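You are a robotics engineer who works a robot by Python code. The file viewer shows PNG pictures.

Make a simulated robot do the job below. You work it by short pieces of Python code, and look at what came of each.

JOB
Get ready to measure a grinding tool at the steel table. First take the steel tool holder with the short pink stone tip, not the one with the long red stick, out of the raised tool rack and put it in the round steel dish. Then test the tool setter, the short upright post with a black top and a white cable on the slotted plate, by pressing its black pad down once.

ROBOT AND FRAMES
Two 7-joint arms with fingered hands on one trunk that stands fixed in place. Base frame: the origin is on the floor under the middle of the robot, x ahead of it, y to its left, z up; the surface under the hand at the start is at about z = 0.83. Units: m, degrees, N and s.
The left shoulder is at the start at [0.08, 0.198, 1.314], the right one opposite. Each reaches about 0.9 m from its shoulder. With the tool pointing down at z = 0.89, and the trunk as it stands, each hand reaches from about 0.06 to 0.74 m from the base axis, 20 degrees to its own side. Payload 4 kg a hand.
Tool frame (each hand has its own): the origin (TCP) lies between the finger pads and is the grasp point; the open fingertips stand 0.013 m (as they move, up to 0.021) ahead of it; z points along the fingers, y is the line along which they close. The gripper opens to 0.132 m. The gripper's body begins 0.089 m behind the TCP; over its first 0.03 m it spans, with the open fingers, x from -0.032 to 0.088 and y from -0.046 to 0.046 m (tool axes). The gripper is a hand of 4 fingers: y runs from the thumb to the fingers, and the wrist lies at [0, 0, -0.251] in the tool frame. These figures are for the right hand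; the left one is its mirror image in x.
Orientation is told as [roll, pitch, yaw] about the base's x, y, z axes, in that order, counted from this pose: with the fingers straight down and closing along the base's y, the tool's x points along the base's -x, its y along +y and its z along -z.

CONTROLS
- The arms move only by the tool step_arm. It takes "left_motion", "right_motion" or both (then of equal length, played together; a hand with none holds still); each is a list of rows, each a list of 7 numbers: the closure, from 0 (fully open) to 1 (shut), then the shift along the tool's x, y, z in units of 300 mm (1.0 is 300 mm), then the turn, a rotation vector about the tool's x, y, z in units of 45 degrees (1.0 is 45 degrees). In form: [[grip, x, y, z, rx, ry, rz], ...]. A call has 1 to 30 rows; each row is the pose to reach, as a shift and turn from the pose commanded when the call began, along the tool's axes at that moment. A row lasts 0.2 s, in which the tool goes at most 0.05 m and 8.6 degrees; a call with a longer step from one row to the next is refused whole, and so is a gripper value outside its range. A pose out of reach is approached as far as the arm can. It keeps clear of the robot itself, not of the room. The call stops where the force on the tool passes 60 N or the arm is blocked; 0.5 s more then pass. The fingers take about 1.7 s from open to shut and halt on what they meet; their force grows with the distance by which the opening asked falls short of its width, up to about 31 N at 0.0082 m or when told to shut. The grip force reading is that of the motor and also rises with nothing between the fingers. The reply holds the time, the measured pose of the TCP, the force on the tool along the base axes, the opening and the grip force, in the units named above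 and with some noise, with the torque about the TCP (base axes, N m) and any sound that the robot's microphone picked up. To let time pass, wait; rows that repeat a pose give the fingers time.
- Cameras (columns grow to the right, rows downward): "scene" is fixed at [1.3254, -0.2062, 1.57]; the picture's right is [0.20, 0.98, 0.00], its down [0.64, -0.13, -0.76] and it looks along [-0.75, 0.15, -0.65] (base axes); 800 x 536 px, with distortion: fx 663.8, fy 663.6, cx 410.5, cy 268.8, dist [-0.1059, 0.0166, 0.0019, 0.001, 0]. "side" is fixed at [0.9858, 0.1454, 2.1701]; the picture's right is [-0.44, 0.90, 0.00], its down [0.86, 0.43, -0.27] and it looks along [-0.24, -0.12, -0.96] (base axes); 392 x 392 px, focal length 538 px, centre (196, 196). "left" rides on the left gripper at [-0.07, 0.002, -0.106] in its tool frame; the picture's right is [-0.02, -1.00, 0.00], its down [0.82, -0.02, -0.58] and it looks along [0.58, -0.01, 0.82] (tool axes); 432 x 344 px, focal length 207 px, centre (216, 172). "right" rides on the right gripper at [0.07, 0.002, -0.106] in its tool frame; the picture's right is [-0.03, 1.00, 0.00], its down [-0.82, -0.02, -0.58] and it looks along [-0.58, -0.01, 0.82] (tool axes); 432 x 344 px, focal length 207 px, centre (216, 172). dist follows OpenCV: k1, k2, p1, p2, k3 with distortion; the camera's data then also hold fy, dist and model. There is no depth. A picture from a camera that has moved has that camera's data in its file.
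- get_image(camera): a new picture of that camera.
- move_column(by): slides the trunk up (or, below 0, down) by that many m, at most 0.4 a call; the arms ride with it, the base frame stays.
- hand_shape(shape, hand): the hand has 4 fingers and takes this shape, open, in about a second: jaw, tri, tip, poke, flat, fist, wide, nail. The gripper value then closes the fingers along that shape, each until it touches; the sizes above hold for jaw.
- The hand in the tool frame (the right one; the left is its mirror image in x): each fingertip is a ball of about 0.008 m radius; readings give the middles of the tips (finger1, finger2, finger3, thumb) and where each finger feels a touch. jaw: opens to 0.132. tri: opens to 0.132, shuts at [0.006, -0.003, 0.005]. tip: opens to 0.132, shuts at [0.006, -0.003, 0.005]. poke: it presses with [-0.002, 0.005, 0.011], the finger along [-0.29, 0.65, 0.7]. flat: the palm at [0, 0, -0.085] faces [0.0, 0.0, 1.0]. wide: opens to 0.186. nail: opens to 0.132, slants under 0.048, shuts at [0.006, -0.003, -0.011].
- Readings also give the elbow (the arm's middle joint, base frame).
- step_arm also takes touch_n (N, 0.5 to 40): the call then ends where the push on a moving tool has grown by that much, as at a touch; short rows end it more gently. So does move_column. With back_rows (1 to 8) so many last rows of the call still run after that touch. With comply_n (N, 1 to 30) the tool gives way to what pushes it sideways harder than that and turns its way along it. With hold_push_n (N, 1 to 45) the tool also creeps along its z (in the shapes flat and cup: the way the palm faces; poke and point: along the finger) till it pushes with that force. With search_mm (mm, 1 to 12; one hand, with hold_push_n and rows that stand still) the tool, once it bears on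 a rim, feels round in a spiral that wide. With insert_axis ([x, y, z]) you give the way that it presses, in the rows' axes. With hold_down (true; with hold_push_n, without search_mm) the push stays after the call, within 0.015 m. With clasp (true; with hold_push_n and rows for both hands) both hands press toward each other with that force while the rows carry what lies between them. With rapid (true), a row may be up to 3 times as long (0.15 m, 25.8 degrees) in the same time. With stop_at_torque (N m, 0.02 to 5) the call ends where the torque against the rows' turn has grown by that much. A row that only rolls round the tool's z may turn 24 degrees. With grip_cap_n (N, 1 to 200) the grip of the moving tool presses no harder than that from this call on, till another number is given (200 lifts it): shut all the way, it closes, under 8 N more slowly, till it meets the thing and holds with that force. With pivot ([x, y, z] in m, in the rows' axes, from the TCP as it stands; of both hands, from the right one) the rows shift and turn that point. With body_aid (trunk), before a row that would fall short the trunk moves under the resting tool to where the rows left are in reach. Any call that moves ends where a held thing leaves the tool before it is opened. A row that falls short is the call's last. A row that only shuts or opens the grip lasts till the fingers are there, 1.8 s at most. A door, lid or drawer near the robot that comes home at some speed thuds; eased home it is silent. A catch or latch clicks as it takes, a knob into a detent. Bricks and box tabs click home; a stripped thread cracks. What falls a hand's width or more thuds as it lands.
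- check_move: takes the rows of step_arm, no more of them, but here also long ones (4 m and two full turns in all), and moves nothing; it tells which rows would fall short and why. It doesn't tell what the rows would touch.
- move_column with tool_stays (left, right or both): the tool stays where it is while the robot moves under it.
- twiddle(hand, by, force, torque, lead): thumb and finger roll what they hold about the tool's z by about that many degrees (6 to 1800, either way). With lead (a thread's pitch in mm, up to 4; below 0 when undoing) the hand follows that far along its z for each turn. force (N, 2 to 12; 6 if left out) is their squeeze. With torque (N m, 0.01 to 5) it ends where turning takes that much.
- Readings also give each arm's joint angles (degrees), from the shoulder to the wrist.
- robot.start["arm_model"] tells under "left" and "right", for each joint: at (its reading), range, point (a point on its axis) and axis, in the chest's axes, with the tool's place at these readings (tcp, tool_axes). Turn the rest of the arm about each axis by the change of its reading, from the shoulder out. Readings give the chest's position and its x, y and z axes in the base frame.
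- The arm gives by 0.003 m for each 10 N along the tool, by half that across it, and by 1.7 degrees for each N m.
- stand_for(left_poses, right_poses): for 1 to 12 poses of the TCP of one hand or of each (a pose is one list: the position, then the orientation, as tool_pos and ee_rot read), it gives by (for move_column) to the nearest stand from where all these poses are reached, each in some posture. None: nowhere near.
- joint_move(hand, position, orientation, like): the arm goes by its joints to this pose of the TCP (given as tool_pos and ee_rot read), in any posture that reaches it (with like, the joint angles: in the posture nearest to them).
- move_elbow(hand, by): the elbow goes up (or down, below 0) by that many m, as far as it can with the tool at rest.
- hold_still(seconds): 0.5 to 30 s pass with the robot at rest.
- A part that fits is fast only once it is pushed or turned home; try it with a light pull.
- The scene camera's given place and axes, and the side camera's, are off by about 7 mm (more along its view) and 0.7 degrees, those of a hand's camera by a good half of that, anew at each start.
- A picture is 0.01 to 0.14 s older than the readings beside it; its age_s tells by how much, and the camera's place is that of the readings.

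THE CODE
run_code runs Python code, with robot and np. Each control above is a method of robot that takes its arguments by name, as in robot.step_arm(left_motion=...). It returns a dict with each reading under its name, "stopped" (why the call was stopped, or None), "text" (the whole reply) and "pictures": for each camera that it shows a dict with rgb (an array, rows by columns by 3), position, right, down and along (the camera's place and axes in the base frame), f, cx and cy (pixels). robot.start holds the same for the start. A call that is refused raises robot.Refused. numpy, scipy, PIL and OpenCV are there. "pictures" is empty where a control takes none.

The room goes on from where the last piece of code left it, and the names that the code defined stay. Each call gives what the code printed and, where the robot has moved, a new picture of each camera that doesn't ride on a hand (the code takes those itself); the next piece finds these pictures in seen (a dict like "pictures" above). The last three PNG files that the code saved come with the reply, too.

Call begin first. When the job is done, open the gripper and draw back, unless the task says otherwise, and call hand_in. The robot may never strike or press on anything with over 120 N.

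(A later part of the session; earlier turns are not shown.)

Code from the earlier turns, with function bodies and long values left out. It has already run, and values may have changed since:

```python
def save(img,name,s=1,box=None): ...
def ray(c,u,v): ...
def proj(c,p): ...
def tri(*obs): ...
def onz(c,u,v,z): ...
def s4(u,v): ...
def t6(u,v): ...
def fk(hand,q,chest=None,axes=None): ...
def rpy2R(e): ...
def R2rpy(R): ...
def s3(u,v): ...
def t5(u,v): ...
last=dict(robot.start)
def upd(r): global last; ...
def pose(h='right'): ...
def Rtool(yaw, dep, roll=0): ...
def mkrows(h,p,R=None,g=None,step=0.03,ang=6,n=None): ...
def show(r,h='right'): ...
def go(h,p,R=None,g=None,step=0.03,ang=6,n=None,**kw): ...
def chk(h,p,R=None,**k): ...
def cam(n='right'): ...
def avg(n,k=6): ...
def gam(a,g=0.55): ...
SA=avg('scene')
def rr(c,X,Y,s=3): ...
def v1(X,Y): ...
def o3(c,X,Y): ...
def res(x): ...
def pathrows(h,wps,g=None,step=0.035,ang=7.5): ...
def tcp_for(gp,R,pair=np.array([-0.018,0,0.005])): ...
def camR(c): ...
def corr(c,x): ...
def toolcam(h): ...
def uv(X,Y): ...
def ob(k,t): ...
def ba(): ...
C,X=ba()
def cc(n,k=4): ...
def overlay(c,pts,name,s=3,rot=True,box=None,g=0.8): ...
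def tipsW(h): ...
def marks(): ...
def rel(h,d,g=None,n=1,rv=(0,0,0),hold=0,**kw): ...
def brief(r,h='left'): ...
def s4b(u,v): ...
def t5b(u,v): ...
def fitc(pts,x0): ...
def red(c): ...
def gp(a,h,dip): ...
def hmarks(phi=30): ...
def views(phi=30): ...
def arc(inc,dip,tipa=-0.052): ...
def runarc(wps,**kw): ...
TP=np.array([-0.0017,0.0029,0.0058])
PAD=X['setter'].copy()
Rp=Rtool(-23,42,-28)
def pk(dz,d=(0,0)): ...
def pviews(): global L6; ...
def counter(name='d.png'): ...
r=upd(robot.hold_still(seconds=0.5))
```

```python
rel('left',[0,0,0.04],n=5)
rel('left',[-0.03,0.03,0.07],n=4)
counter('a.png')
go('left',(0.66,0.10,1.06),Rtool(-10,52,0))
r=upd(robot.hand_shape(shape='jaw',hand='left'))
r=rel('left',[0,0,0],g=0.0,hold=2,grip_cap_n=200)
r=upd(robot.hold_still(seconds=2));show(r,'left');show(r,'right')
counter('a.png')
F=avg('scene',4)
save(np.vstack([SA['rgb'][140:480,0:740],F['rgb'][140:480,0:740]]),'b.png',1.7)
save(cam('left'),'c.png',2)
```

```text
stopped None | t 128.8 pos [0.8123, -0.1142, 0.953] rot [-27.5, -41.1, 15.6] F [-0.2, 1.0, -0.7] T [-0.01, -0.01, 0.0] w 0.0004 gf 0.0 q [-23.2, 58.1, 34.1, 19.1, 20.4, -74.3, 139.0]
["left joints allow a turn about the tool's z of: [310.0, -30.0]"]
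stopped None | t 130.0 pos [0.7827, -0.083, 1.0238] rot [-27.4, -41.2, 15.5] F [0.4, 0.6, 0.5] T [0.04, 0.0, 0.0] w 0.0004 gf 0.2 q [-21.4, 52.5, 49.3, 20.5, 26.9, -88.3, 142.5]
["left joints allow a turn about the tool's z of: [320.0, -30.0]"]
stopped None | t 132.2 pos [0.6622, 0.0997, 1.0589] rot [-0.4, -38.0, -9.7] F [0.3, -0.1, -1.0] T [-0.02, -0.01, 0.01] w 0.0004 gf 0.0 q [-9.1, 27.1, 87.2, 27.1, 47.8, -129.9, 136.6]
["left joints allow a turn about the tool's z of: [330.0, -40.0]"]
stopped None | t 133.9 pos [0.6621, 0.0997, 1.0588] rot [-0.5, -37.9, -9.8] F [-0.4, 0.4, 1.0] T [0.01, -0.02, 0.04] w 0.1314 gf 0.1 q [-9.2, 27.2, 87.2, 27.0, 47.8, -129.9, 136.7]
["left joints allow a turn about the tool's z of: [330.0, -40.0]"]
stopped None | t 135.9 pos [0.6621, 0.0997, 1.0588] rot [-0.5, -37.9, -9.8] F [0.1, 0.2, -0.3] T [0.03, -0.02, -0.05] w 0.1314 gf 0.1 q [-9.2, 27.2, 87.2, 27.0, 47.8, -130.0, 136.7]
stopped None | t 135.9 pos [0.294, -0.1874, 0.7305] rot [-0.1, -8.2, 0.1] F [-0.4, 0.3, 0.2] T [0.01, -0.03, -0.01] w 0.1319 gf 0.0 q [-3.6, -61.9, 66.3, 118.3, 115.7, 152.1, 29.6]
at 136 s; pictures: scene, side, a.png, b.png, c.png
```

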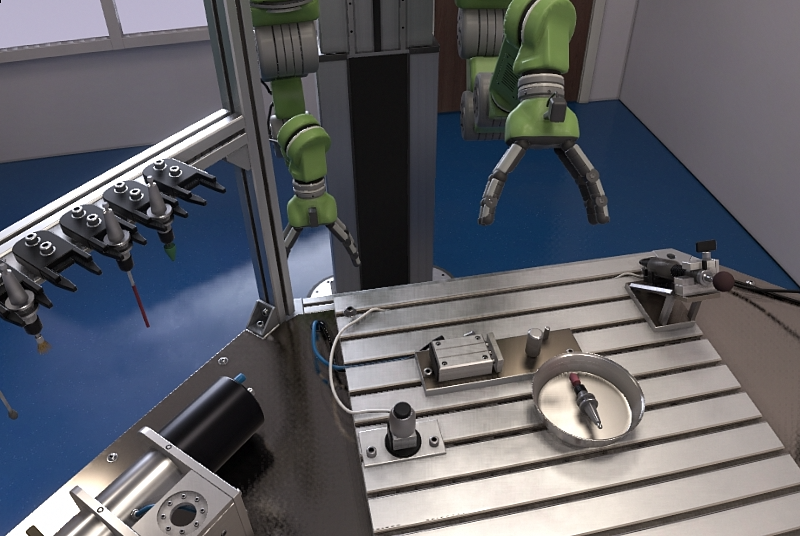

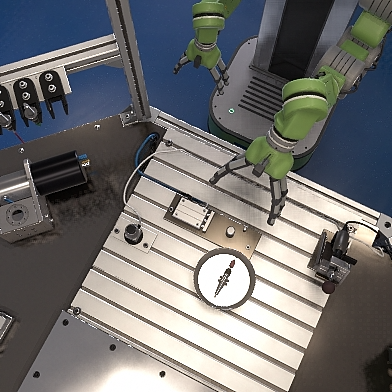

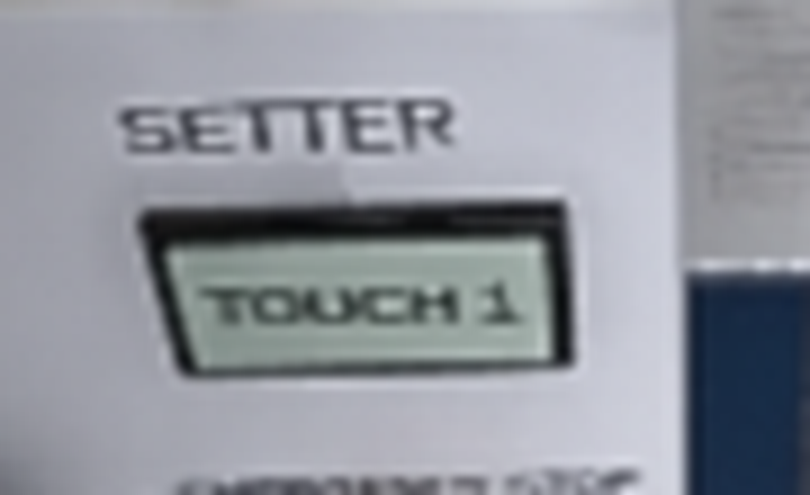

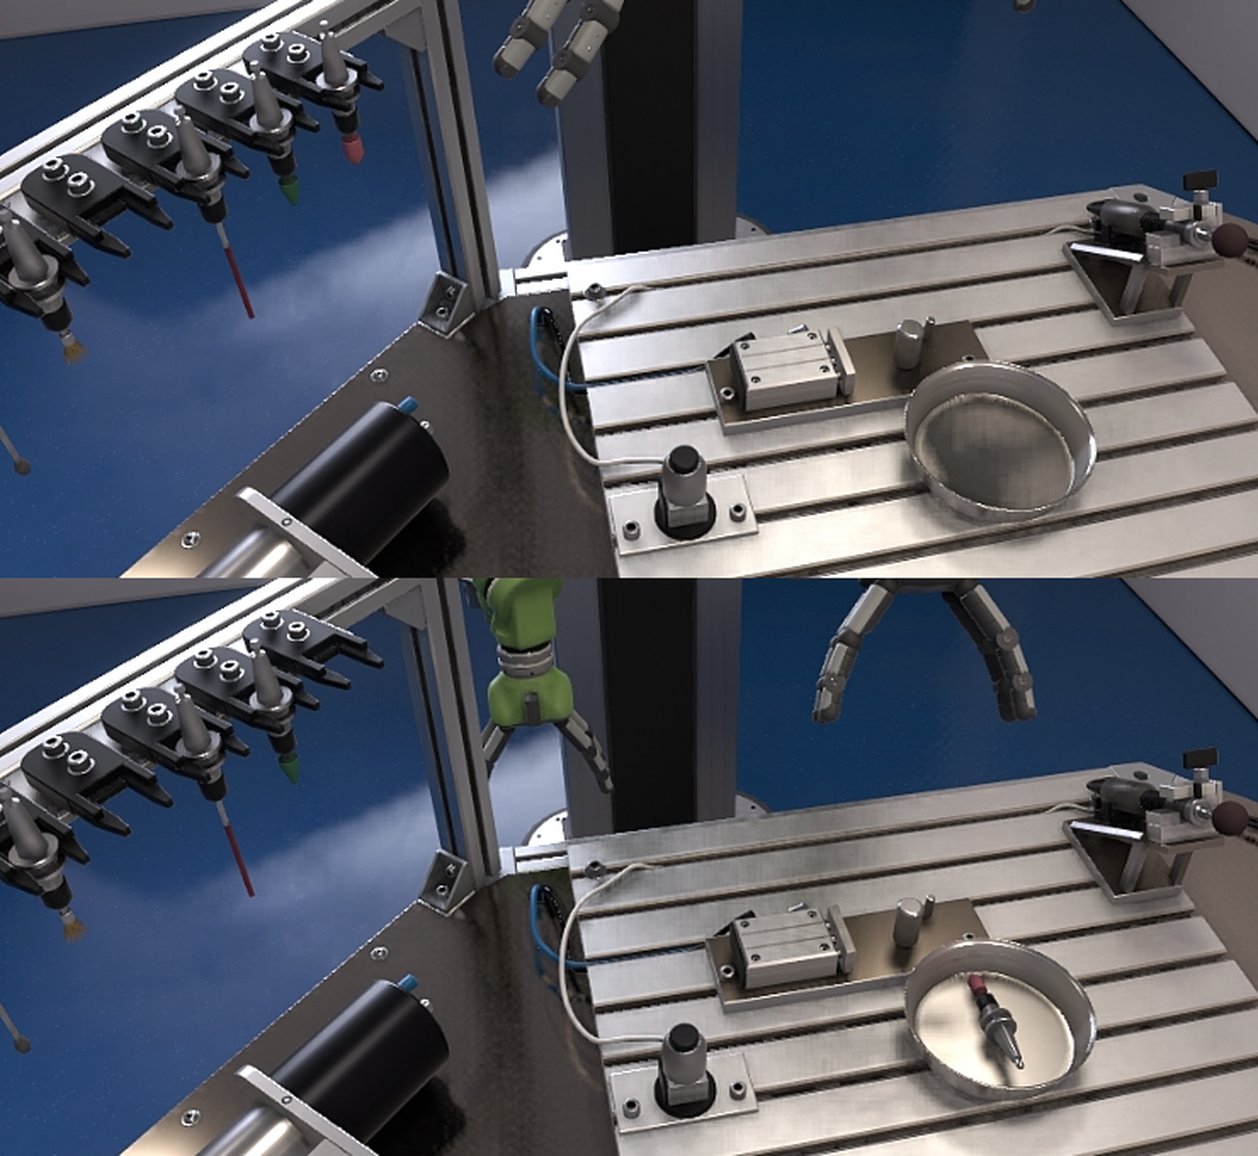

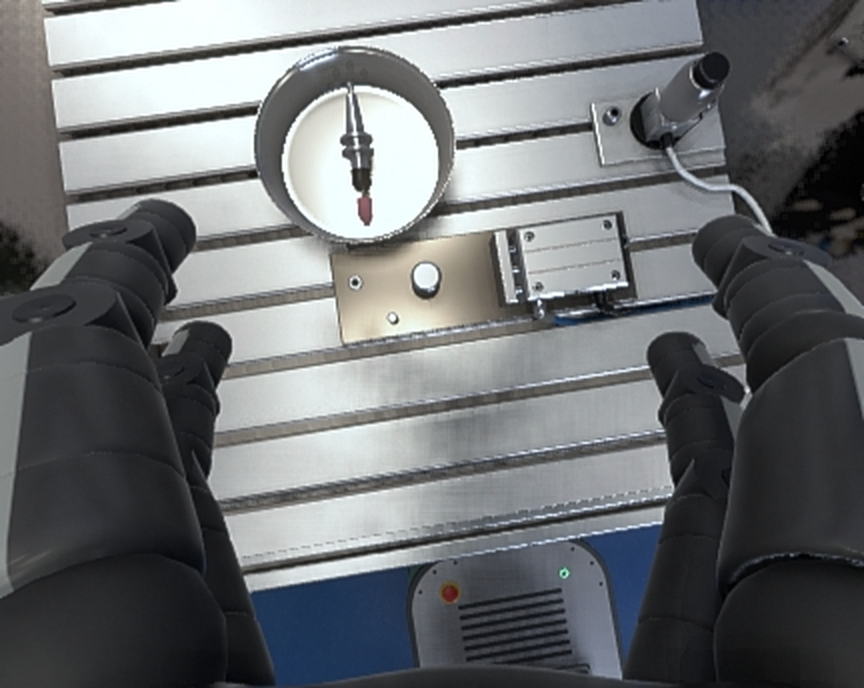

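Request:
hand_in()

```text
Handed in.
```

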